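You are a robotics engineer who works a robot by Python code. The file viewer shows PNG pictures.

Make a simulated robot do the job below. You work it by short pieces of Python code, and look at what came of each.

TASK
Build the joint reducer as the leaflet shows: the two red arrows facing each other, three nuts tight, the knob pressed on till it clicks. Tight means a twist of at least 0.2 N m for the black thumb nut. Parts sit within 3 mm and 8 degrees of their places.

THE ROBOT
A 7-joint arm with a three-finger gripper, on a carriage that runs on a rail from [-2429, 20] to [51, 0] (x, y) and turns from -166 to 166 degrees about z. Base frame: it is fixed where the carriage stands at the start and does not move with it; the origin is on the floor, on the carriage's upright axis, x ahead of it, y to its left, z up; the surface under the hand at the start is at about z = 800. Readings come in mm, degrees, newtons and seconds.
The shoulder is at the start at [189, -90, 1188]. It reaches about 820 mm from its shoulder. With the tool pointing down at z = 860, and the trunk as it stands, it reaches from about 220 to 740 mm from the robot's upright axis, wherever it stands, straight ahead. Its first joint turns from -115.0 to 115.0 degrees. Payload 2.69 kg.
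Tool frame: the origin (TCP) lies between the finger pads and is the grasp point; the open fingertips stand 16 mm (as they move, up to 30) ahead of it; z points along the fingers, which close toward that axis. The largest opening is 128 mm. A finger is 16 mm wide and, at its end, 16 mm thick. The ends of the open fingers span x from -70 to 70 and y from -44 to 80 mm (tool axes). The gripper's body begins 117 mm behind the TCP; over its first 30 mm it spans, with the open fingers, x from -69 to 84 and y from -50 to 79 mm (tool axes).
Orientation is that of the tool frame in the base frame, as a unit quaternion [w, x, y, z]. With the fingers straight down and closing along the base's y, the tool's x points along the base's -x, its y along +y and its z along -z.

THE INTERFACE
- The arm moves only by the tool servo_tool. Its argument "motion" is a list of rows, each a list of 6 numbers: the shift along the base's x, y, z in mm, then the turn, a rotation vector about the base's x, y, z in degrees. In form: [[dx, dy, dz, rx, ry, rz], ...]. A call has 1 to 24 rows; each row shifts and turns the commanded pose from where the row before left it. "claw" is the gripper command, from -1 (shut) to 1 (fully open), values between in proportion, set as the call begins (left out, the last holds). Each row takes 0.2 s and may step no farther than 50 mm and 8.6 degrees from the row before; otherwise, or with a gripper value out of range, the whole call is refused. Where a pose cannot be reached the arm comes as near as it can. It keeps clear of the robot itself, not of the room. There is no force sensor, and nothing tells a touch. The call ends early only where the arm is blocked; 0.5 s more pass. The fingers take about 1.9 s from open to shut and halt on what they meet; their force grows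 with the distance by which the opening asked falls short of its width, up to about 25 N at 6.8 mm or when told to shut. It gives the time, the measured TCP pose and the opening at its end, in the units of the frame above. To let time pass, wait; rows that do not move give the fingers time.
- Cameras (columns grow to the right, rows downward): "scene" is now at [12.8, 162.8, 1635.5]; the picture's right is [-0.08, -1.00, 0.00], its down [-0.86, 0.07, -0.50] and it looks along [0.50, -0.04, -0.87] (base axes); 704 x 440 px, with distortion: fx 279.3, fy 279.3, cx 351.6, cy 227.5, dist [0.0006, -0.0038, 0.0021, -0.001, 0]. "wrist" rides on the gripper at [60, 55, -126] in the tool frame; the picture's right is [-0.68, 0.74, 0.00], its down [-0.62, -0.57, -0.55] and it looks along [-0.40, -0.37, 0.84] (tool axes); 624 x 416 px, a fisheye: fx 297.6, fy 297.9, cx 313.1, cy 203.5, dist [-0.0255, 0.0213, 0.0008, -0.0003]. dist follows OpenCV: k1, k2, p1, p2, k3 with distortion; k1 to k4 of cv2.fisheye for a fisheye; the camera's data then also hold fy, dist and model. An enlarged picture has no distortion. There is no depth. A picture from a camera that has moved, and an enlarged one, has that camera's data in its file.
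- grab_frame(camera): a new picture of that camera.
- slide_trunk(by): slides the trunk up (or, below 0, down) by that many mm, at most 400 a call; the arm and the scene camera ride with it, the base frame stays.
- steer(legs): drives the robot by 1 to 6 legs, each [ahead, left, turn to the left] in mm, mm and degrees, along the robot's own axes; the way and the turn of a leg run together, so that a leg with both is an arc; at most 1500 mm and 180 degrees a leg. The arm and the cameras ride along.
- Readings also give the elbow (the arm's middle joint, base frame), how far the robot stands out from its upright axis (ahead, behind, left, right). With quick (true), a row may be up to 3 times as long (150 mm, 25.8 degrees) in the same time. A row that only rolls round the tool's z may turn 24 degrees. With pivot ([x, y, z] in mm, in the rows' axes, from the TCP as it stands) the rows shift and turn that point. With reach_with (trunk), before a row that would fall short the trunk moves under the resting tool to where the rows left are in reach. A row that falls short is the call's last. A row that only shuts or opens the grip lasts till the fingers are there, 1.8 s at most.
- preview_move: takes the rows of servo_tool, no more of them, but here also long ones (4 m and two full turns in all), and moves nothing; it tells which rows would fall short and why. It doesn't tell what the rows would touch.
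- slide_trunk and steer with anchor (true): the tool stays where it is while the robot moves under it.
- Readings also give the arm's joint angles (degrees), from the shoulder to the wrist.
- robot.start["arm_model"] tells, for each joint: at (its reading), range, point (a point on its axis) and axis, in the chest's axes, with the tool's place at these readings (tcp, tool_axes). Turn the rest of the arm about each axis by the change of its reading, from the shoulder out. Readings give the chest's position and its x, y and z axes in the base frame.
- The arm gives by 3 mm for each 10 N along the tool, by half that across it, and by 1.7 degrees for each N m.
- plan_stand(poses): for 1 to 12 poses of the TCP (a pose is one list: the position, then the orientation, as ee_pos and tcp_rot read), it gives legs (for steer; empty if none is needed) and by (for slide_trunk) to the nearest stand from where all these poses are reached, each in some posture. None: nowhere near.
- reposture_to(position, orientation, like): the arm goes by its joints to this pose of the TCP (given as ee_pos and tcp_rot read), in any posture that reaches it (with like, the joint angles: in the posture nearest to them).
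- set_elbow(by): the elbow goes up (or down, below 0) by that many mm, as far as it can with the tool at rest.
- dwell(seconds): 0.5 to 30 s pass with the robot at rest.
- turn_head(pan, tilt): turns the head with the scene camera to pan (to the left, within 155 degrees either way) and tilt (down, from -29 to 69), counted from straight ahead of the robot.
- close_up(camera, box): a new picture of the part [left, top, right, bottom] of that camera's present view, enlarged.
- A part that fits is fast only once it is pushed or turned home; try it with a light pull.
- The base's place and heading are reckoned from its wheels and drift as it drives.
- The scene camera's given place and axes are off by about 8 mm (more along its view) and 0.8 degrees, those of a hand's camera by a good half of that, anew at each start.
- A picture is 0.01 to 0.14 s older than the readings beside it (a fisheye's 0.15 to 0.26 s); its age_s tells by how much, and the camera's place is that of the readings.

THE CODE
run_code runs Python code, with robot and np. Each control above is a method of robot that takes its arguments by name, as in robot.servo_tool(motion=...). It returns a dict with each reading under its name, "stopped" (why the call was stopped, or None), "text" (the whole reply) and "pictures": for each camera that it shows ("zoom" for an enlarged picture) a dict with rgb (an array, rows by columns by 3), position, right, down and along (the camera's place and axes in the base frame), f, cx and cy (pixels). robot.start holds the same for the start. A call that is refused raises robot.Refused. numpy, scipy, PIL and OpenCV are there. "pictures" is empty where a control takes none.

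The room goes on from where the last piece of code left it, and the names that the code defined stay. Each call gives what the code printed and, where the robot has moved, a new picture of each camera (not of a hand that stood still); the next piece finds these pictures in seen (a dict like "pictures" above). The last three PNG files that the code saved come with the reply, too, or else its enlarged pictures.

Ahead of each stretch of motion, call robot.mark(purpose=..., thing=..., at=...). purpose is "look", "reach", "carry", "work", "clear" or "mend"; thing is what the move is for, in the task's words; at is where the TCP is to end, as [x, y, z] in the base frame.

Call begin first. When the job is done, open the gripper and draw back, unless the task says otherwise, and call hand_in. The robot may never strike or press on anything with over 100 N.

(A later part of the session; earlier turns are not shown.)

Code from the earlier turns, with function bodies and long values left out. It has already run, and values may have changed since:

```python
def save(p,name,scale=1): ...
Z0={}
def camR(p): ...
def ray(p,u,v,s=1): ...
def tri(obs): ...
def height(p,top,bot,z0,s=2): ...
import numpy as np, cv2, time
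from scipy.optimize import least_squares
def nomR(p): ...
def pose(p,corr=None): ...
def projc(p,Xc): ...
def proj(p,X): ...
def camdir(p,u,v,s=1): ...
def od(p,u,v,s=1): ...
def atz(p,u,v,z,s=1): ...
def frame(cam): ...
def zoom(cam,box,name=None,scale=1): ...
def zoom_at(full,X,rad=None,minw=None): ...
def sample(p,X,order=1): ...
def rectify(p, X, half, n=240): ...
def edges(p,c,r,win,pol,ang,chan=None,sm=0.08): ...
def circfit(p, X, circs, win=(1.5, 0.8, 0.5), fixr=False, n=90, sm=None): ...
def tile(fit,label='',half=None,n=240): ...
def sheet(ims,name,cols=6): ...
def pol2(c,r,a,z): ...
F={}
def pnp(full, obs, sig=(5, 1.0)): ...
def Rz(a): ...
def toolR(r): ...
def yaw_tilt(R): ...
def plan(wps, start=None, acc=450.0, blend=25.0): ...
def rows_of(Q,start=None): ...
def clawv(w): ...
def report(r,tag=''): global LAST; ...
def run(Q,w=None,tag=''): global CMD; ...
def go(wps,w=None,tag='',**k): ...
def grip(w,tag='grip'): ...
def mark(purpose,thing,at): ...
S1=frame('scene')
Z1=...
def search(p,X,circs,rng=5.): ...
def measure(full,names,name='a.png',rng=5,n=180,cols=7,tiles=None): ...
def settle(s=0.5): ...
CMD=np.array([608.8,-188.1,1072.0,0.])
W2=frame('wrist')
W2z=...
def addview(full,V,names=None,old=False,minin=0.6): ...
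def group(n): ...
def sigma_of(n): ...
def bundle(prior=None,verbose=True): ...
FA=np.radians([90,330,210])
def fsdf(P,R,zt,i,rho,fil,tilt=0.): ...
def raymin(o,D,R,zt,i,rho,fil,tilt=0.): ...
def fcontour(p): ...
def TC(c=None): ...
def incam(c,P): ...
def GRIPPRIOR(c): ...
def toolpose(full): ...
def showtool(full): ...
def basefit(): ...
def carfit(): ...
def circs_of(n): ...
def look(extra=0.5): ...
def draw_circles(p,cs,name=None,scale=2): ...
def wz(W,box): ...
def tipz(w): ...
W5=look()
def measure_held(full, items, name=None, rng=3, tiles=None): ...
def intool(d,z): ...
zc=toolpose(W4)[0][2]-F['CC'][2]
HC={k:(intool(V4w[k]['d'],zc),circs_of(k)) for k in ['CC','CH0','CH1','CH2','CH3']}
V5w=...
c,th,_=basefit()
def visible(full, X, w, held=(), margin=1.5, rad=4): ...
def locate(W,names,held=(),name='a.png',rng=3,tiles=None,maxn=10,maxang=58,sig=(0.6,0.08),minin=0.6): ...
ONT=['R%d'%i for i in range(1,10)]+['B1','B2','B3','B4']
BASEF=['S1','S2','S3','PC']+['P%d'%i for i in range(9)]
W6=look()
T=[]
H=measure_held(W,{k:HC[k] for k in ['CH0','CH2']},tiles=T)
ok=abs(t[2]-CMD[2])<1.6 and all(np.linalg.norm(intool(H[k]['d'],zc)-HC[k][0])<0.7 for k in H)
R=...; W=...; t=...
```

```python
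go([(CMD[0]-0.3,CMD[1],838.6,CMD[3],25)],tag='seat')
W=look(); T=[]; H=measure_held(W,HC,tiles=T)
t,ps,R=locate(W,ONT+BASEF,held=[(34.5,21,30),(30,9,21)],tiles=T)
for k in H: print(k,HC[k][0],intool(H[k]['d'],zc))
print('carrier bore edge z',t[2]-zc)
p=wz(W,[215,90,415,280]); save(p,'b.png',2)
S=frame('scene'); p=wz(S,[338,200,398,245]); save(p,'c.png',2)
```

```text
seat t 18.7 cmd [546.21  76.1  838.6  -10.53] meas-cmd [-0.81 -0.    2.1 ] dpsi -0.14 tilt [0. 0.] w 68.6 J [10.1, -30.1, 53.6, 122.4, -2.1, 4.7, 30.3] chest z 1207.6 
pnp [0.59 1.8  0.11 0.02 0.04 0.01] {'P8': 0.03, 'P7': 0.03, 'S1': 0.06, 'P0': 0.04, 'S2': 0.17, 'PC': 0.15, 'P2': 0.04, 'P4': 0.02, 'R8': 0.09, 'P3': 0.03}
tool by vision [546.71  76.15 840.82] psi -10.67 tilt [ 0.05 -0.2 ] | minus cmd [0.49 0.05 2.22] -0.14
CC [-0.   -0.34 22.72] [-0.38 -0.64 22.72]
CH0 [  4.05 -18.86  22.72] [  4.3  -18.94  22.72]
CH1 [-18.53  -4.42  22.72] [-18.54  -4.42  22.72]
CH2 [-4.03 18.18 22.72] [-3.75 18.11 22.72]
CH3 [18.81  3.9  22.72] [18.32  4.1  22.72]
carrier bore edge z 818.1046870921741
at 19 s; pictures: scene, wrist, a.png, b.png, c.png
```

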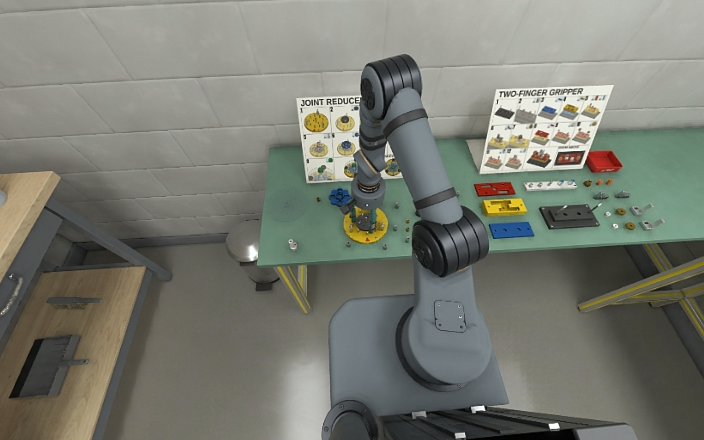

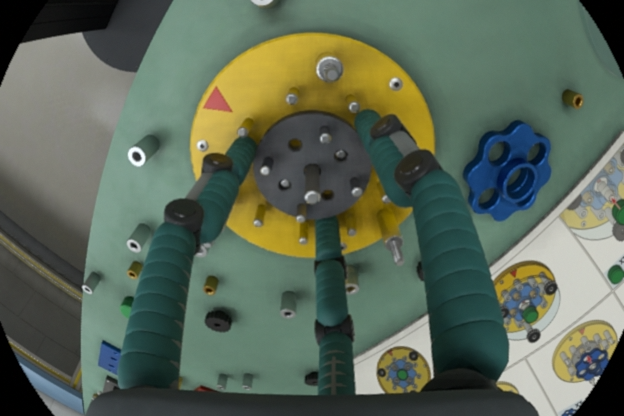

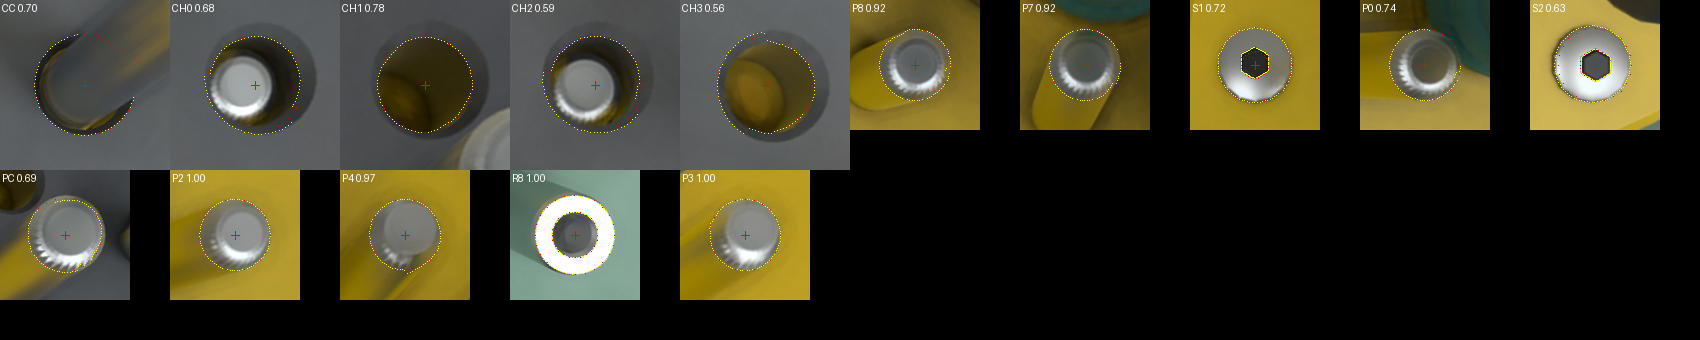

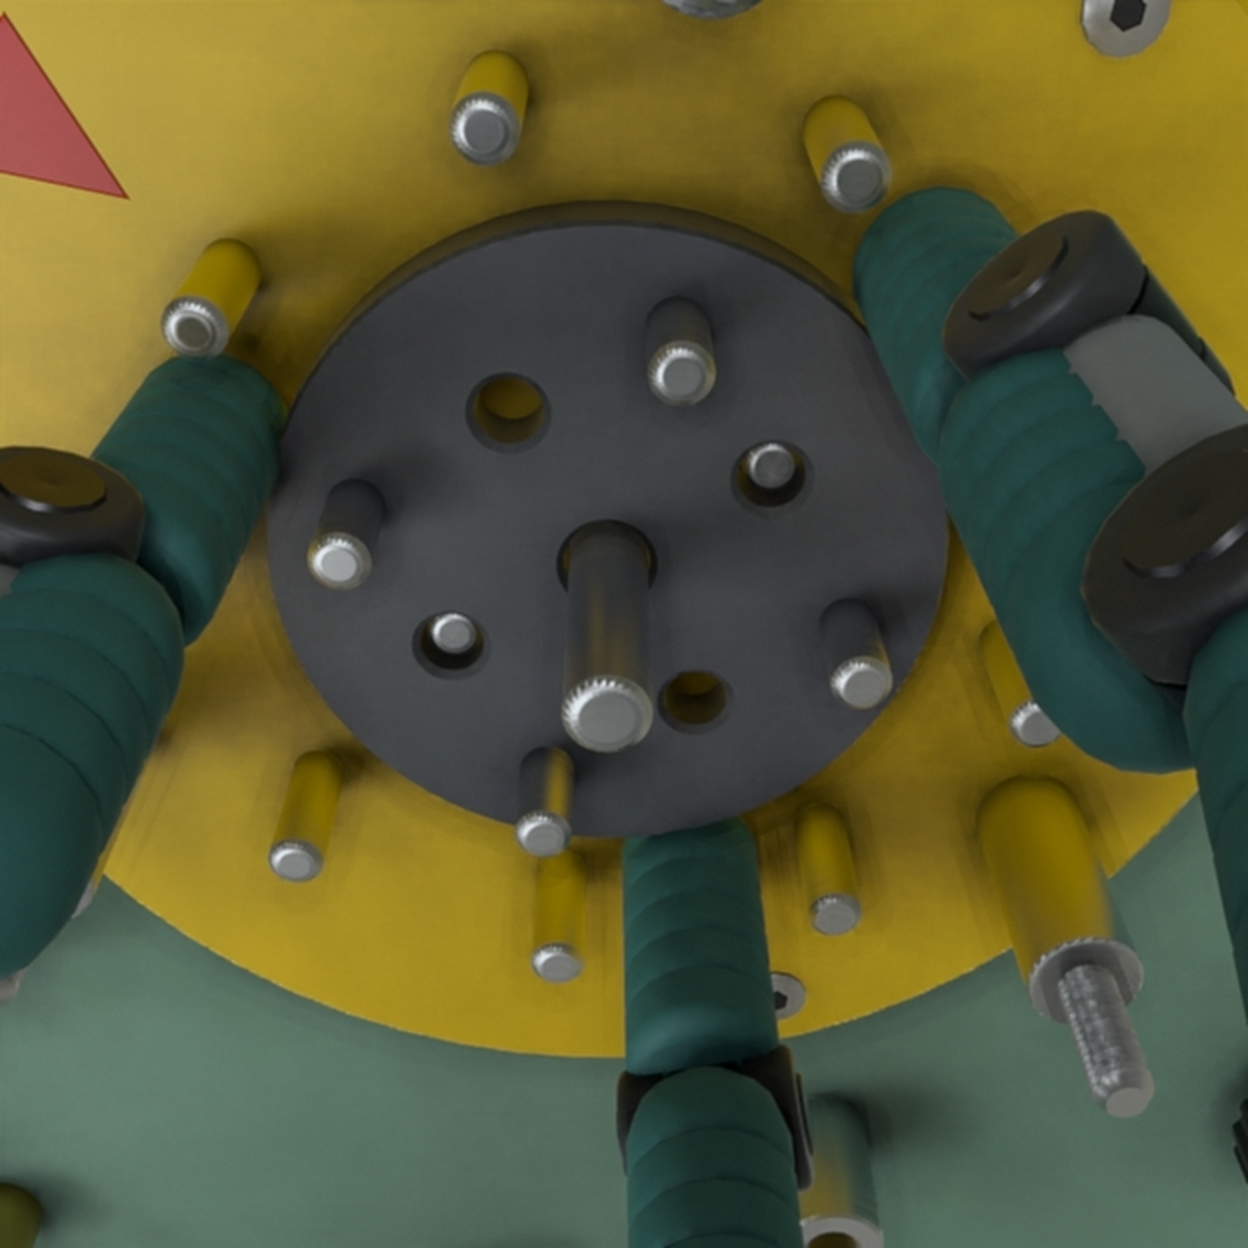

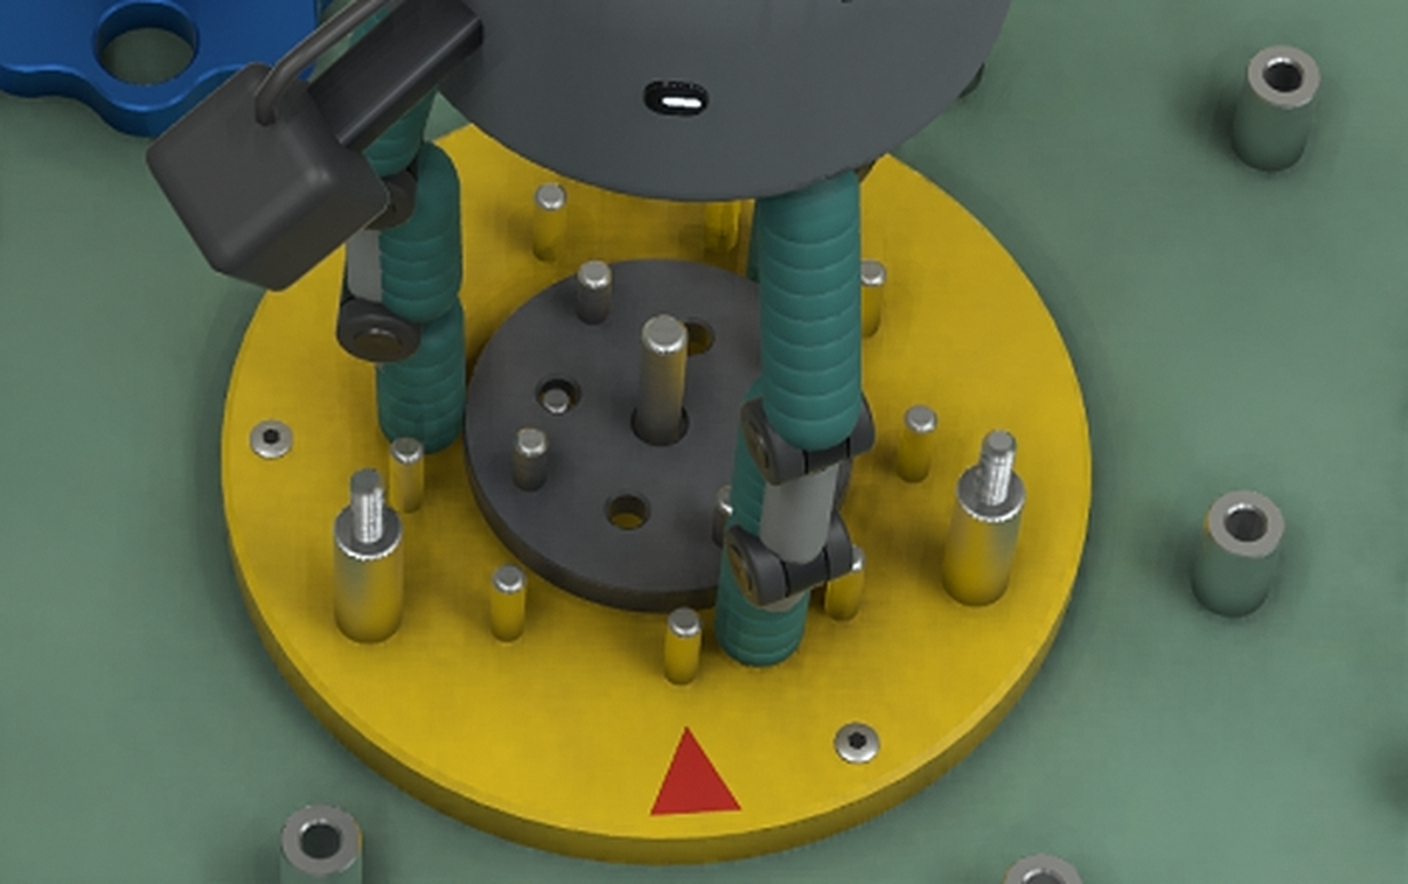

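```python
W7=W; W7z=wz(W7,[190,75,250,135])
mark('clear','grey carrier disc',[CMD[0],CMD[1],890])
grip(77,'open')
go([(CMD[0],CMD[1],890,CMD[3],120)],tag='up')
W8=look()
t,ps,R=locate(W8,ONT+BASEF,maxn=16)
W8z=wz(W8,[205,55,265,115]); W8c=wz(W8,[255,90,375,210]); save(W8c,'b.png',2)
W2z['base']['pose']=W2['pose']
def redtri(p):
    im=cv2.GaussianBlur(p['rgb'].astype(np.float32),(0,0),0.8); m=((im[...,0]>1.9*im[...,1])&(im[...,0]>70)).astype(np.uint8)
    c=max(cv2.findContours(m,cv2.RETR_EXTERNAL,cv2.CHAIN_APPROX_NONE)[0],key=len); _,tr=cv2.minEnclosingTriangle(c.astype(np.float32)); return tr[:,0,:]
Z1['base']['pose']=S1['pose']
obs=[]
for p in (W7z,W8z,W2z['base'],Z1['base']):
    tr=redtri(p); X=np.array([atz(p,u,v,811) for u,v in tr]); i=np.argsort(X[:,1]); print(X[i].ravel()); obs.append([od(p,*tr[j]) for j in i])
for j in range(3): print(tri([o[j] for o in obs]))
```

```text
open t 19.8 cmd [546.21  76.1  838.6  -10.53] meas-cmd [ 0.19 -0.3   0.9 ] dpsi -0.02 tilt [0. 0.] w 77.5 J [10.2, -30.1, 53.7, 122.4, -1.8, 4.5, 30.1] chest z 1207.4 
up t 21.0 cmd [546.21  76.1  890.   -10.53] meas-cmd [-0.31 -1.8  -0.3 ] dpsi -0.02 tilt [0. 0.] w 77.4 J [10.0, -29.9, 43.6, 125.6, -3.5, 12.4, 27.8] chest z 1207.9 
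pnp [ 0.24  0.7  -0.81  0.03  0.09 -0.02] {'P8': 0.04, 'P7': 0.06, 'S1': 0.05, 'P0': 0.01, 'S2': 0.02, 'P2': 0.04, 'P4': 0.04, 'R8': 0.06, 'P3': 0.03, 'S3': 0.17, 'B4': 0.04, 'R5': 0.07, 'R1': 0.01}
tool by vision [546.33  76.11 889.14] psi -10.67 tilt [ 0.03 -0.1 ] | minus cmd [ 0.12  0.01 -0.86] -0.14
[472.84  68.74 811.   489.79  76.57 811.   472.93  84.63 811.  ]
[472.77  68.65 811.   489.67  76.48 811.   472.87  84.51 811.  ]
[472.88  69.   811.   489.15  76.38 811.   472.95  84.2  811.  ]
[472.5   68.92 811.   488.99  76.36 811.   472.5   84.27 811.  ]
(array([472.77,  68.76, 810.74]), [np.float64(0.1332118933801471), np.float64(0.18713328609158492), np.float64(0.2045480260904011), np.float64(0.17569630545516365)])
(array([489.51,  76.19, 809.94]), [np.float64(0.21205375118594408), np.float64(0.10621672372112155), np.float64(0.33699708856282373), np.float64(0.06524083110657465)])
(array([472.85,  84.24, 810.24]), [np.float64(0.13213955019689222), np.float64(0.1007810596851347), np.float64(0.17769486567208426), np.float64(0.051017544569942515)])
at 22 s; pictures: scene, wrist, a.png, b.png
```

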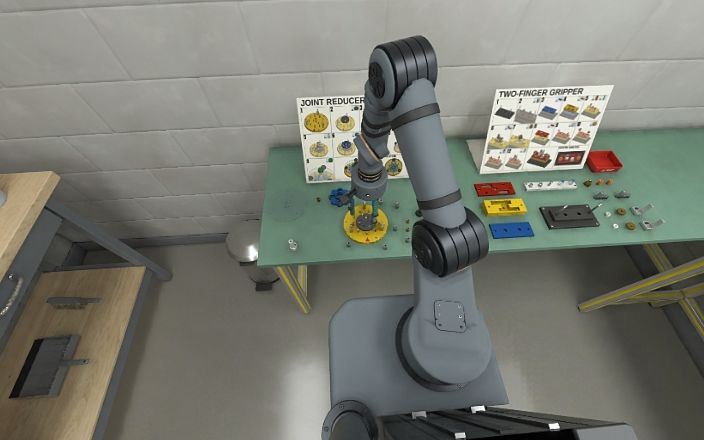

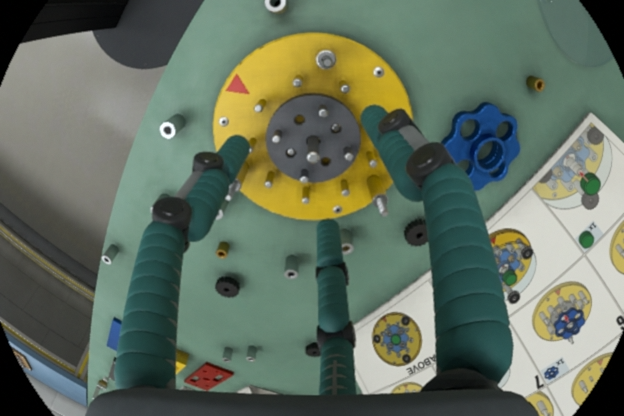

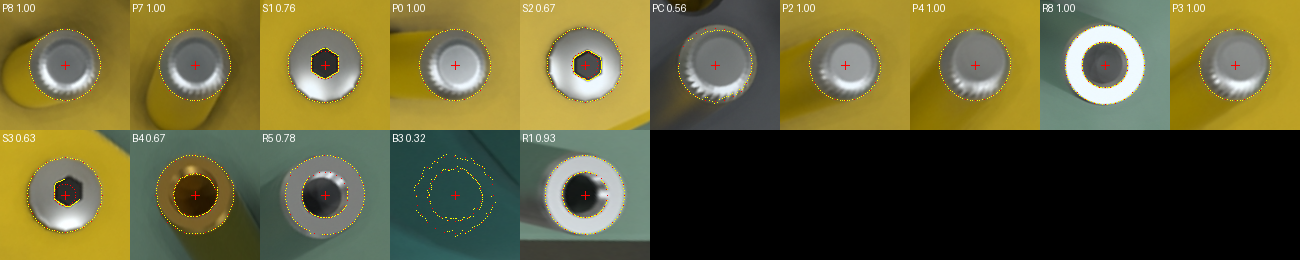

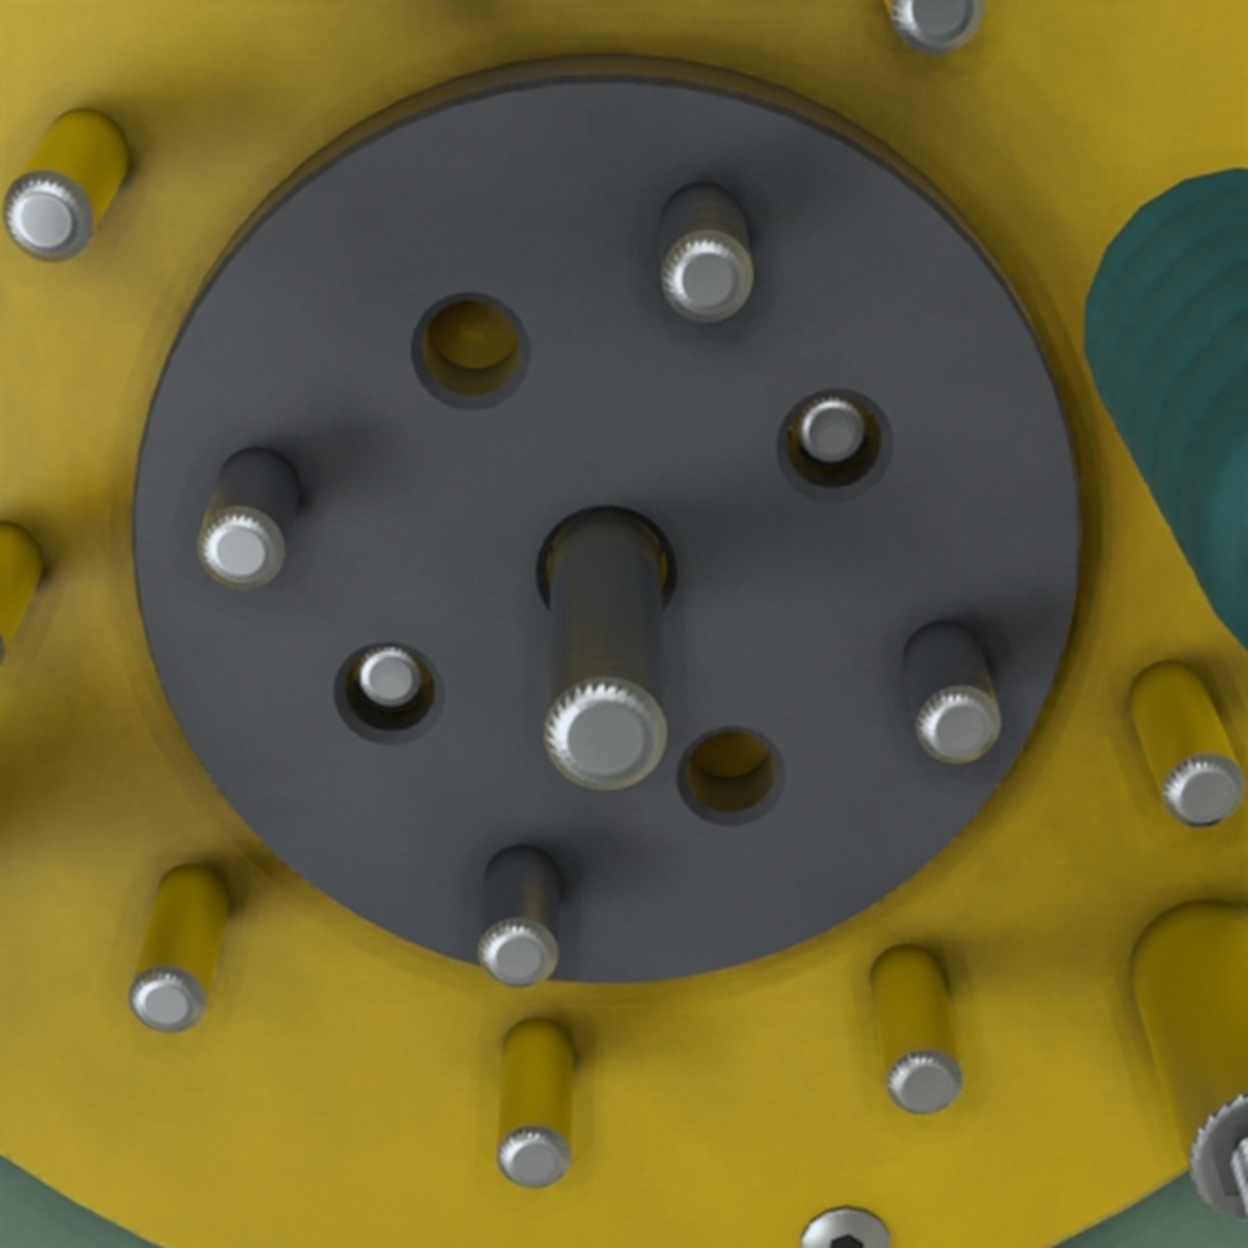

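```python
c,th,_=basefit(); C=np.r_[c,0]; TH=th
S8=frame('scene'); S8['w']=0
Vs=measure(S8,['R9','R8','R6','R7','S1','S2','P0','P8','P7','P1','B4','SH'],'c.png',rng=3,n=110,cols=12)
ns=[k for k in Vs if Vs[k]['inl']>0.75]; S8['pose'],q,e=pnp(S8,[(F[k],Vs[k]['d']) for k in ns],sig=(0.5,0.03)); print(q,dict(zip(ns,e.round(2))))
W8c['pose']=W8['pose']; S8c=wz(S8,[338,200,398,245])
T=[]
for i in range(4):
    X=pol2(c,25,th+22.5+90*i,830); f=circfit(W8c,search(W8c,X,[(2.9,0)],3),[(2.9,0)],win=(0.5,0.35,0.3)); g=circfit(S8c,search(S8c,X,[(2.7,-1)],3),[(2.7,-1)],win=(0.7,0.5))
    T+=[tile(f,'w%d'%i,n=170),tile(g,'s%d'%i,n=170)]
    print('pin',i,f['c'],f['r'],'rel',f['c']-X,'| scene',g['c']-X,tri([(W8['pose'][0],W8['pose'][1]@f['d']),(S8['pose'][0],S8['pose'][1]@g['d'])]))
for i in range(4):
    X=pol2(c,19,th+67.5+90*i,818); f=circfit(W8c,search(W8c,X,[(4.2,1)],3),[(4.2,1)],win=(0.4,0.3,0.25)); T.append(tile(f,'h%d'%i,n=170)); print('hole',i,f['c']-X,f['r'])
f=circfit(W8c,np.r_[c,818],[(34.5,1,[0.5,0.5,-0.6],(-100,10))],win=(1.5,0.5),fixr=True); print('far rim',f['c']-np.r_[c,818])
sheet(T,'a.png',8)
draw_circles(W8c,[((c[0],c[1],818),34),((c[0],c[1],810.2),34.5,(0,255,255)),((c[0],c[1],818),5.3)]+[(pol2(c,25,th+22.5+90*i,818),3) for i in range(4)]+[(pol2(c,25,th+22.5+90*i,831),2) for i in range(4)],'b.png')
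```

```text
[ 0.    0.15  0.05 -0.   -0.01  0.01] {'R9': np.float64(0.15), 'R8': np.float64(0.06), 'R6': np.float64(0.12), 'R7': np.float64(0.05), 'S1': np.float64(0.06), 'S2': np.float64(0.07), 'P0': np.float64(0.1), 'P8': np.float64(0.13), 'P7': np.float64(0.06), 'P1': np.float64(0.02), 'B4': np.float64(0.09), 'SH': np.float64(0.11)}
pin 0 [523.15  65.88 830.  ] [2.78] rel [-0.48 -0.68  0.  ] | scene [ 0.16 -0.89  0.  ] (array([523.18,  65.96, 830.79]), [np.float64(0.23509970879201986), np.float64(0.23509970879206166)])
pin 1 [557.38  51.33 830.  ] [2.71] rel [ 1.17 -1.5   0.  ] | scene [-0.95 -1.26  0.  ] (array([557.62,  50.71, 827.31]), [np.float64(0.7458625303250855), np.float64(0.7458625303250879)])
pin 2 [571.7   85.52 830.  ] [2.71] rel [1.76 0.1  0.  ] | scene [ 1.79 -0.21  0.  ] (array([572.  ,  85.25, 829.41]), [np.float64(0.12228964223825414), np.float64(0.12228964223828911)])
pin 3 [537.84  99.77 830.  ] [2.59] rel [0.48 0.63 0.  ] | scene [0.49 0.5  0.  ] (array([537.88,  99.69, 829.9 ]), [np.float64(0.06054400717097611), np.float64(0.06054400717093787)])
hole 0 [ 0.36 -0.5   0.  ] [4.2]
hole 1 [ 0.45 -0.49  0.  ] [4.21]
hole 2 [ 0.42 -0.39  0.  ] [4.21]
hole 3 [ 0.33 -0.4   0.  ] [4.21]
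far rim [ 0.57 -0.59  0.  ]
at 22 s; pictures: c.png, a.png, b.png
```

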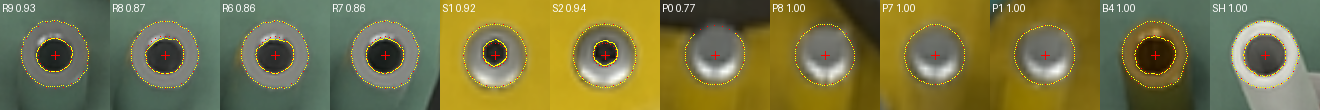

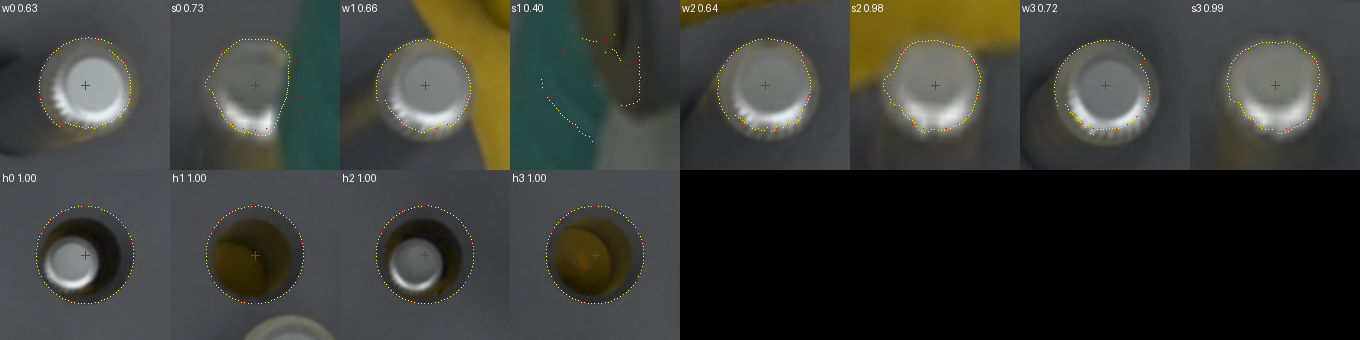

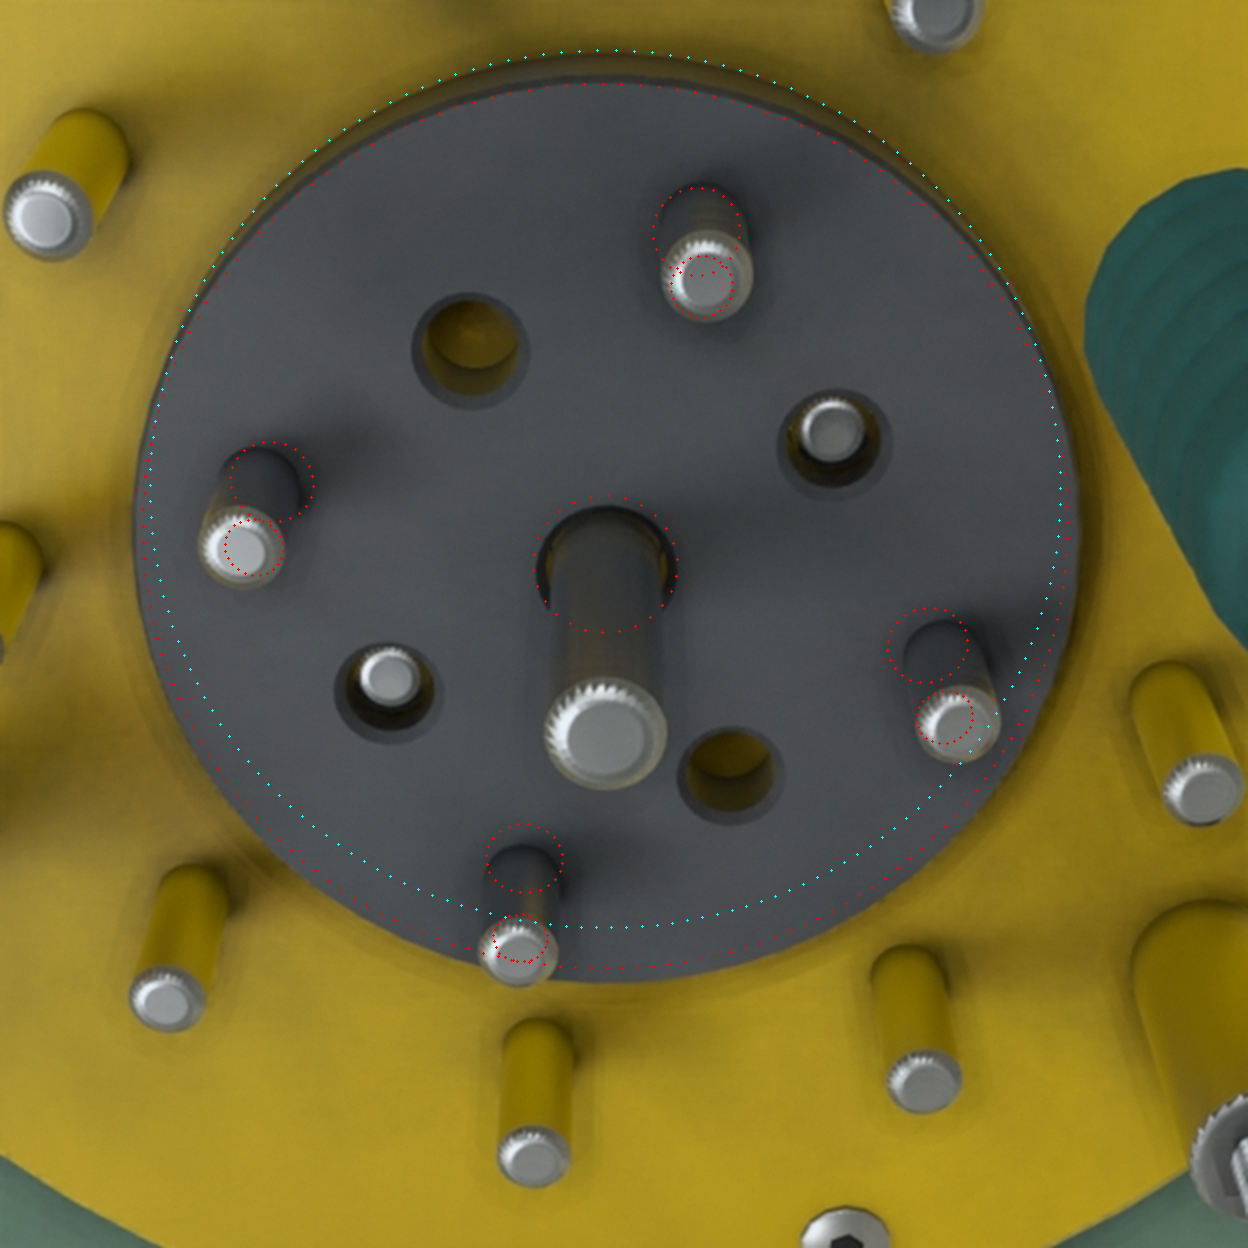

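```python
ZT=798.2; ZB=810.2; ZC=818.3
cc=c+np.array([0.3,-0.35])
CPIN=[pol2(cc,26.03,th+22.5+90*i,830.3) for i in range(4)]
RPIN=[np.r_[F['P%d'%i][:2],828.3] for i in range(9)]
POST=[pol2(c,61,th+60+120*i,857) for i in range(3)]
lib7=r'''
def clearance(q,w,skip=(),held=None,who=False):
    # q: x,y,z,psi of the TCP; least distance of the fingers (and a held thing) from the obstacles
    names=[k for k in OBS if k not in skip]; O=np.array([OBS[k] for k in names]); zt=q[2]-tipz(w); Rf=w/2+8
    a=np.radians(q[3]+np.array([90,210,330])); e=np.c_[np.cos(a),np.sin(a)]
    B=[(q[:2]+Rf*d,8,zt) for d in e]+[(q[:2]+(Rf+3.5)*d,12.5,zt+21) for d in e]
    if held: B.append((q[:2],held[0],q[2]-held[1]))
    best=(1e9,None)
    for p,r,z in B:
        h=np.hypot(*(O[:,:2]-p).T)-O[:,2]-r; v=z-O[:,3]; d=np.where((h>0)&(v>0),np.hypot(h,v),np.maximum(h,v)); i=d.argmin()
        if d[i]<best[0]: best=(d[i],names[i])
    return best if who else best[0]
def yaw_options(X,z,w,skip,psis):
    return np.array([clearance(np.array([X[0],X[1],z,p]),w,skip) for p in psis])
def best_yaw(X,z,w,skip,pref,need=5.,lim=(-110,110)):
    ps=np.arange(lim[0],lim[1]+1,1.); cl=yaw_options(X,z,w,skip,ps); need=min(need,cl.max()-0.4); ok=cl>=need
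    i=np.where(ok)[0][np.abs(ps[ok]-pref).argmin()]; return ps[i],cl[i]
def pathclear(wps,w,skip=(),held=None,start=None):
    Q=np.vstack([CMD if start is None else start,plan(wps,start=start)]); 
    t=np.linspace(0,len(Q)-1,len(Q)*8); Q=np.stack([np.interp(t,np.arange(len(Q)),Q[:,k]) for k in range(4)],1)
    return min(clearance(q,w,skip,held,True) for q in Q)
'''
open('lib7.py','w').write(lib7); exec(lib7)
OBS={'base':(c[0],c[1],76.5,ZB),'carrier':(cc[0],cc[1],34.5,ZC),'PC':(c[0],c[1],4,848.3),'SH':(F['SH'][0],F['SH'][1],7,846.3),'cam':(F['SH'][0]+1,F['SH'][1]-2,15,811),
     'disc':(F['DH'][0],F['DH'][1],44,808),'DH':(F['DH'][0],F['DH'][1],17,818),'K':(F['K'][0],F['K'][1],15,815),'cover':(649.5,354,71,804),'covhub':(649.5,354,16,816)}
for i in range(9): OBS['P%d'%i]=(*RPIN[i][:2],3,828.3); OBS['R%d'%(i+1)]=(*F['R%d'%(i+1)][:2],7,820.3)
for i in range(4): OBS['CP%d'%i]=(*CPIN[i][:2],3,830.3); OBS['B%d'%(i+1)]=(*F['B%d'%(i+1)][:2],6,812.2)
for i in range(3): OBS['post%d'%i]=(*POST[i][:2],6,840.5); OBS['stud%d'%i]=(*POST[i][:2],3,857); OBS['N%d'%(i+1)]=(*F['N%d'%(i+1)][:2],14.5,812)
ps=np.arange(-60,61,10.); print('psi      ',ps)
for i in range(4): print('B%d'%(i+1),F['B%d'%(i+1)][:2],yaw_options(F['B%d'%(i+1)],830,21,['B%d'%(i+1)],ps).round(1))
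for i in range(4): print('CP%d'%i,CPIN[i][:2],yaw_options(CPIN[i],850,21,['CP%d'%i,'carrier'],ps).round(1))
sv=dict(OBS)
for i in range(4): OBS['CP%d'%i]=(*CPIN[i][:2],6,832.3)
for i in range(9): OBS['P%d'%i]=(*RPIN[i][:2],7,832.3)
for i in range(9): print('P%d'%i,RPIN[i][:2],yaw_options(RPIN[i],850,22,['P%d'%i,'carrier'],ps).round(1))
OBS=sv
for i in range(9): print('R%d'%(i+1),F['R%d'%(i+1)][:2],yaw_options(F['R%d'%(i+1)],837,22,['R%d'%(i+1)],ps).round(1))
```

```text
psi       [-60. -50. -40. -30. -20. -10.   0.  10.  20.  30.  40.  50.  60.]
B1 [544.93 -74.3 ] [ 3.7  2.1  1.5  2.1  3.8  6.2  9.1 12.1 14.8 12.1  9.1  6.2  3.7]
B2 [511.47 -68.33] [4.1 2.5 2.1 2.8 3.5 2.7 3.  2.1 1.5 2.1 3.8 6.2 4.1]
B3 [ 474.91 -112.  ] [20.8 19.5 19.  17.6 14.7 12.5 11.3 11.2 12.1 14.1 16.9 20.2 20.8]
B4 [663.27 239.72] [ 8.9  8.9  9.6 11.  13.  15.5 17.8 17.6 15.4 13.  11.   9.6  8.9]
CP0 [522.98  65.82] [-6.6 -6.6 -4.7 -0.9  2.9  3.1 -0.1 -3.2 -5.9 -7.  -6.6 -6.6 -6.6]
CP1 [556.9   51.53] [-0.3 -1.2 -4.4 -7.5 -7.6 -7.  -6.1 -6.6 -6.6 -6.6 -6.6 -4.2 -0.3]
CP2 [571.19  85.45] [-6.6 -3.4 -2.9 -6.6 -6.6 -6.6 -6.6 -6.6 -3.9 -4.9 -7.6 -7.6 -6.6]
CP3 [537.27  99.75] [-6.6 -6.6 -6.6 -6.6 -6.6 -7.3 -7.4 -5.  -1.9 -1.4 -1.5 -3.  -6.6]
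P0 [500.71  76.3 ] [ 0.1 -1.8 -2.5 -1.9 -3.2 -6.1 -8.1 -8.1 -6.  -3.   0.2  2.7  0.1]
P1 [511.35  46.6 ] [-10.8 -14.2 -11.8 -10.5  -8.7  -5.7  -2.5  -1.8  -2.5  -1.7  -3.   -6.9 -10.8]
P2 [538.49  30.68] [ -2.5  -4.5  -5.2  -8.2 -12.1 -14.1 -10.5  -6.6  -2.7  -1.8  -2.5  -1.9  -2.5]
P3 [569.58  35.93] [ -6.8  -3.5  -2.5  -1.8  -2.5  -1.7  -0.9  -4.1  -7.4 -10.7 -11.7 -10.1  -6.8]
P4 [590.01  59.92] [-10.7 -14.2 -11.8  -8.   -4.   -1.8  -2.4  -1.8  -2.5  -1.7  -2.9  -6.8 -10.7]
P5 [590.19  91.5 ] [ -2.4  -1.7  -4.7  -8.2 -12.1 -14.  -10.5  -6.6  -3.1  -1.8  -2.5  -1.8  -2.4]
P6 [570.1  115.78] [-2.6 -2.2 -2.4 -1.8 -2.5 -1.7  0.2  2.9  6.   3.5  0.6 -1.6 -2.6]
P7 [539.   121.39] [-10.8 -14.2 -11.8  -7.9  -4.   -1.9  -2.5  -1.8  -2.4  -4.7  -7.9 -10.7 -10.8]
P8 [511.64 105.81] [ -2.5  -1.8  -4.3  -8.2 -12.1 -14.  -10.5  -6.6  -6.5  -5.   -2.5  -1.9  -2.5]
R1 [ 431.44 -176.41] [20.2 23.1 25.6 22.5 19.7 17.6 16.2 15.2 14.8 15.3 16.4 18.  20.2]
R2 [ 670.97 -245.51] [12.  14.9 18.3 16.6 13.4 10.8  9.2  8.5  8.3  8.4  8.7  9.8 12. ]
R3 [ 645.17 -279.24] [ 9.2  8.5  8.3  8.4  8.7  9.8 12.  14.9 18.3 16.6 13.4 10.8  9.2]
R4 [632.42  11.71] [ 3.7  4.6  6.   8.1 10.6 13.5 12.4  9.6  7.3  5.4  4.2  3.6  3.7]
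R5 [611.59 -46.62] [28.8 25.9 23.6 22.1 21.6 22.1 23.5 25.7 28.6 32.  33.3 32.2 28.8]
R6 [517.3  -24.96] [ 7.9  5.5  3.6  2.3  1.7  1.8  2.6  4.   6.1  8.6 11.4 10.7  7.9]
R7 [469.23 -59.82] [17.5 19.3 20.2 19.7 16.6 13.9 11.8 10.5 10.1 10.8 12.3 14.6 17.5]
R8 [448.83  20.16] [ 9.2  9.6 10.7 12.3 14.5 17.2 20.  17.  14.4 12.2 10.6  9.6  9.2]
R9 [467.49 141.53] [ 7.4  4.8  2.5  0.8 -0.2 -0.6 -0.3  0.7  2.4  4.6  7.2 10.2  7.4]
at 22 s; pictures: none, as the robot has not moved
```

```python
o,R=TC()
for (pa,ua),(pb,ub),w in [((Z0['wf1b'],(285,213)),(Z0['wf2b'],(235,308)),127.8),((Z0['wf1c'],(243,321)),(Z0['wf2c'],(346,274)),127.8)]:
    da=R@camdir(pa,*ua); db=R@camdir(pb,*ub)
    def f(x):
        r=[]
        for d,a,s in ((da,FA[0],-1),(db,FA[1],1)):
            P=np.array([x[0]*np.cos(a)-s*x[2]*np.sin(a),x[0]*np.sin(a)+s*x[2]*np.cos(a),x[1]]); r+=list(np.cross(P-o,d))
        return r
    s=least_squares(f,[75,-15,11]); print('cap r,z,t',s.x,s.cost)
def clearance(q,w,skip=(),held=None,who=False):
    names=[k for k in OBS if k not in skip]; O=np.array([OBS[k] for k in names]); zt=q[2]-tipz(w); Rf=w/2+8
    a=np.radians(q[3]+np.array([90,210,330])); e=np.c_[np.cos(a),np.sin(a)]
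    B=[(q[:2]+Rf*d,8,zt) for d in e]+[(q[:2]+(Rf+5)*d,13,zt+26) for d in e]
    if held: B.append((q[:2],held[0],q[2]-held[1]))
    best=(1e9,None)
    for p,r,z in B:
        h=np.hypot(*(O[:,:2]-p).T)-O[:,2]-r; v=z-O[:,3]; d=np.where((h>0)&(v>0),np.hypot(h,v),np.maximum(h,v)); i=d.argmin()
        if d[i]<best[0]: best=(d[i],names[i])
    return best if who else best[0]
ps=np.arange(-60,60,2.)
sv=dict(OBS)
for i in range(4):
    out=[]
    for gap in (0,2,4,5.5):
        cl=yaw_options(CPIN[i],832.3-7+gap+tipz(17),17,['CP%d'%i,'carrier'],ps); out.append((gap,ps[cl.argmax()],round(cl.max(),1)))
    print('CP%d'%i,np.array(out).tolist())
for i in range(4): OBS['CP%d'%i]=(*CPIN[i][:2],6,832.3)
for i in range(9):
    out=[]
    for nb in ([],[1],[-1],[1,-1]):
        for j in range(9): OBS['P%d'%j]=(*RPIN[j][:2],3,828.3)
        for d in nb: j=(i+d)%9; OBS['P%d'%j]=(*RPIN[j][:2],7,832.3)
        cl=yaw_options(RPIN[i],832.2-8+1+tipz(19),19,['P%d'%i,'carrier'],ps); out.append((ps[cl.argmax()],round(cl.max(),1)))
    print('P%d'%i,np.array(out).tolist())
OBS=sv
```

```text
cap r,z,t [ 79.23 -21.71   8.74] 0.03231076660705538
cap r,z,t [ 80.84 -63.53   8.01] 0.004417989993684501
CP0 [[0.0, -16.0, 4.8], [2.0, -16.0, 4.8], [4.0, -16.0, 4.9], [5.5, -16.0, 5.4]]
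CP1 [[0.0, 54.0, 3.0], [2.0, 54.0, 3.1], [4.0, 54.0, 3.1], [5.5, 56.0, 3.6]]
CP2 [[0.0, -34.0, 1.3], [2.0, -34.0, 1.3], [4.0, -36.0, 1.3], [5.5, -60.0, 2.5]]
CP3 [[0.0, 54.0, 0.9], [2.0, 54.0, 0.9], [4.0, -12.0, 1.0], [5.5, -6.0, 2.5]]
P0 [[58.0, 5.6], [50.0, 3.5], [58.0, 5.6], [50.0, 3.5]]
P1 [[22.0, 3.1], [24.0, 2.1], [8.0, -0.2], [30.0, -0.3]]
P2 [[42.0, 3.1], [54.0, -0.1], [34.0, 2.1], [28.0, -0.2]]
P3 [[-26.0, 3.2], [-14.0, 2.6], [-36.0, 0.4], [-6.0, 0.2]]
P4 [[10.0, 3.6], [22.0, 1.4], [-4.0, 1.6], [30.0, -0.4]]
P5 [[50.0, 3.6], [-60.0, 1.3], [38.0, 1.6], [50.0, -0.4]]
P6 [[18.0, 7.3], [18.0, 7.3], [20.0, 6.4], [20.0, 6.4]]
P7 [[4.0, 3.1], [14.0, 0.2], [-2.0, 1.7], [10.0, -0.4]]
P8 [[58.0, 3.0], [-58.0, 1.7], [46.0, 0.0], [50.0, -0.5]]
at 22 s; pictures: none, as the robot has not moved
```

```python
lib8=r'''
def clearance(q,w,skip=(),held=None,who=False):
    names=[k for k in OBS if k not in skip]; O=np.array([OBS[k] for k in names]); zt=q[2]-tipz(w); Rf=w/2+8
    a=np.radians(q[3]+np.array([90,210,330])); e=np.c_[np.cos(a),np.sin(a)]
    B=[(q[:2]+Rf*d,8,zt) for d in e]+[(q[:2]+(Rf+6)*d,12.5,zt+29) for d in e]
    if held: B.append((q[:2],held[0],q[2]-held[1]))
    best=(1e9,None)
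    for p,r,z in B:
        h=np.hypot(*(O[:,:2]-p).T)-O[:,2]-r; v=z-O[:,3]; d=np.where((h>0)&(v>0),np.hypot(h,v),np.maximum(h,v)); i=d.argmin()
        if d[i]<best[0]: best=(d[i],names[i])
    return best if who else best[0]
def route(end,w,skip=(),held=None,margin=7.,vend=70,start=None,vup=130):
    # up, across, down with rounded corners; the lowest crossing that keeps the margin
    s=np.array(CMD if start is None else start,float); e=np.array(end,float); best=None
    L=np.hypot(*(e-s)[:2])
    def seg(a,b):
        return min(clearance(a+(b-a)*u,w,skip,held) for u in np.linspace(0,1,int(L/5)+3))
    cands=sorted([(z1+z2+0.3*abs(z1-z2),z1,z2) for z1 in s[2]+np.arange(8,90,6.) for z2 in e[2]+np.arange(10,90,6.)])
    c0=min(clearance(s,w,skip,held),clearance(e,w,skip,held))
    for _,z1,z2 in cands:
        a=np.r_[s[:2],z1,s[3]]; b=np.r_[e[:2],z2,e[3]]
        if clearance(a,w,skip,held)<margin or clearance(b,w,skip,held)<margin or seg(a,b)<margin: continue
        for bl in (20,14,9,5):
            wps=[(*a,vup,bl),(*b,220,bl),(*e,vend)]
            if pathclear(wps,w,skip,held,start=s)[0]>=min(c0-0.05,margin-2): return wps
    raise RuntimeError('no route')
'''
open('lib8.py','w').write(lib8); exec(lib8)
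X=F['B1']; zg=812.2-7+tipz(12)
ps,cl=best_yaw(X,zg,20,['B1'],-13); print(ps,cl,zg)
wps=[(545.5,20,897,-12,200,40),(X[0],X[1],880,ps,200,22),(X[0],X[1],zg+0.8,ps,70)]
print(pathclear(wps,20,['B1']),pathclear(wps[:1],77))
mark('reach','brass bush',[X[0],X[1],zg])
go(wps,w=20,tag='at B1')
W=look(); t,ps_,R=locate(W,ONT+BASEF+['N1'],maxn=10,maxang=62); print('bush - tool',F['B1']-t)
p=wz(W,[270,130,360,220]); save(p,'b.png',2)
```

```text
-13.0 5.749027904211438 833.7753036257805
(np.float64(5.749027904211438), 'B2') (np.float64(10.173907160698606), 'stud0')
at B1 t 24.0 cmd [544.93 -74.3  834.58 -13.  ] meas-cmd [-2.63 -1.9  -3.28] dpsi -0.09 tilt [0. 0.] w 20.9 J [25.9, -24.5, 54.7, 124.1, 1.4, 1.4, 9.5] chest z 1207.9 
pnp [ 0.34  0.68  0.59 -0.01  0.1  -0.03] {'R6': 0.05, 'B2': 0.02, 'R7': 0.02, 'P2': 0.09, 'P3': 0.07, 'B3': 0.08, 'R5': 0.13, 'P4': 0.05, 'R4': 0.21}
tool by vision [543.8  -74.95 832.77] psi -13.02 tilt [ 0.21 -0.03] | minus cmd [-1.14 -0.65 -1.81] -0.02
bush - tool [  1.14   0.65 -20.64]
at 24 s; pictures: scene, wrist, a.png, b.png
```

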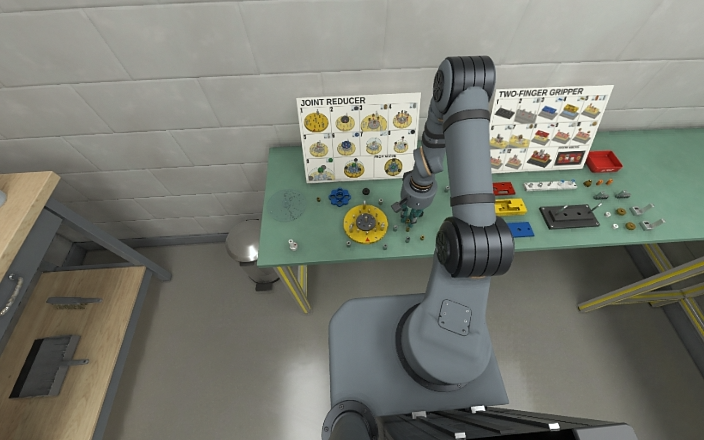

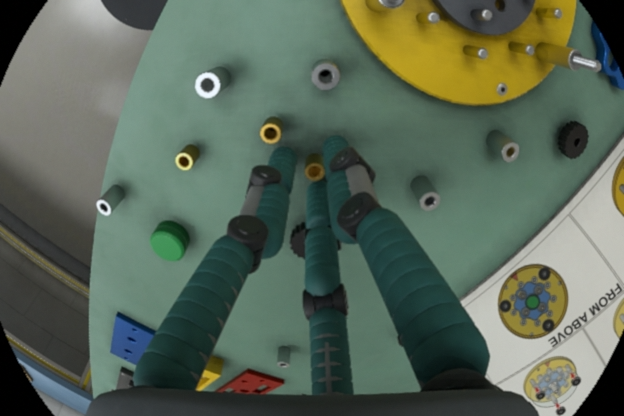

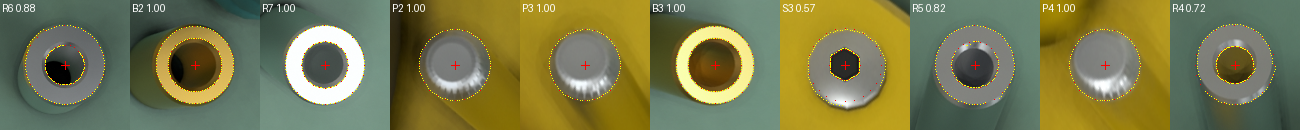

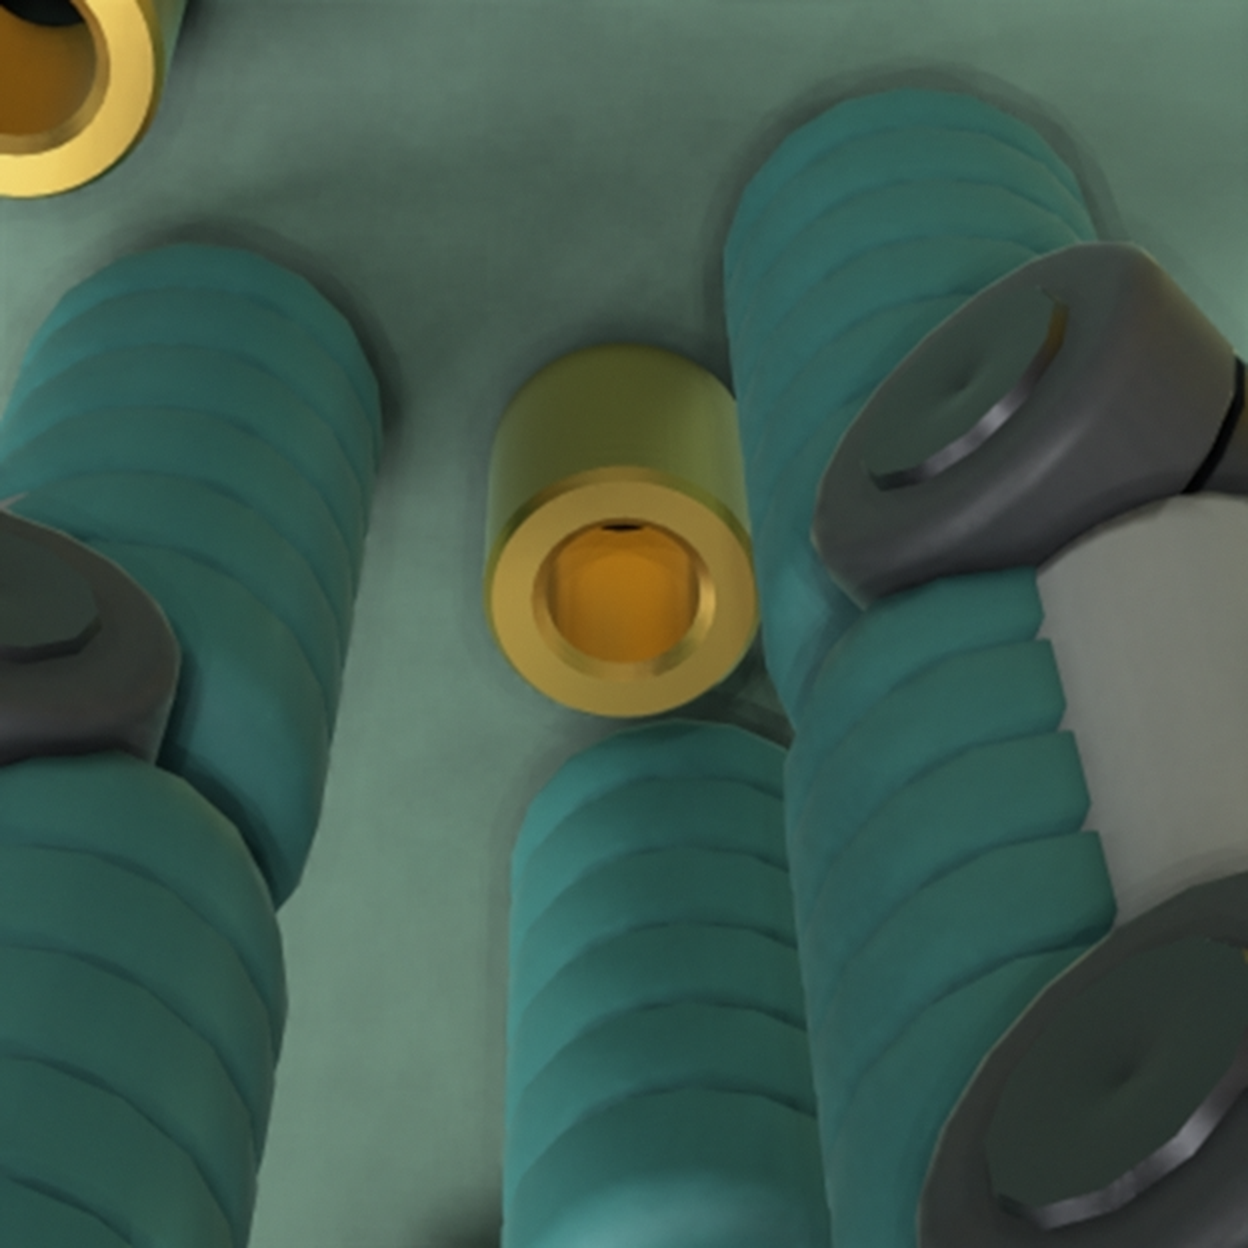

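```python
Wg=W; tg=t.copy(); ztop=tg[2]-812.15
grip(7.5)
ONT.remove('B1'); OBS.pop('B1'); held=(6,ztop+14)
X=CPIN[0]; zh=X[2]+3.5+held[1]
wps=route([X[0],X[1],zh,-16],12,held=held,vend=60); print(np.array([w[:4] for w in wps]))
mark('carry','brass bush',[X[0],X[1],ZC+held[1]])
go(wps,tag='over CP0')
W=look(); t,ps_,R=locate(W,ONT+BASEF,held=[(6,ztop,ztop+14)],maxn=10); print('axis - pin',t+R@np.array([0,0,held[1]])-X)
p=wz(W,[280,135,350,205]); draw_circles(p,[(t+R@np.array([0,0,ztop]),3.8),(t+R@np.array([0,0,ztop]),5.5),(t+R@np.array([0,0,ztop+13.5]),6,(0,255,255)),(X,2,(255,255,0)),(X-[0,0,12],3,(255,255,0))],'b.png')
```

```text
grip t 25.5 cmd [544.93 -74.3  834.58 -13.  ] meas-cmd [-2.73 -2.   -3.28] dpsi -0.09 tilt [0. 0.] w 11.6 J [25.9, -24.6, 54.7, 124.1, 1.5, 1.4, 9.4] chest z 1207.9 
[[544.93 -74.3  848.58 -13.  ]
 [522.98  65.82 920.42 -16.  ]
 [522.98  65.82 868.42 -16.  ]]
over CP0 t 28.2 cmd [522.98  65.82 868.42 -16.  ] meas-cmd [-2.38  0.28  1.18] dpsi 0.26 tilt [-0.2   0.26] w 11.6 J [11.5, -32.1, 46.5, 130.5, -0.7, 3.8, 35.0] chest z 1207.4 
pnp [ 0.24  0.06  0.18 -0.01  0.06 -0.01] {'P8': 0.06, 'P7': 0.04, 'P0': 0.02, 'S1': 0.03, 'S2': 0.06, 'P6': 0.07, 'R8': 0.1, 'P5': 0.04, 'R7': 0.04, 'B4': 0.04}
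tool by vision [522.19  66.89 868.49] psi -15.76 tilt [0.03 0.2 ] | minus cmd [-0.78  1.07  0.07] 0.24
axis - pin [-0.91  1.09  3.57]
at 29 s; pictures: scene, wrist, a.png, b.png
```

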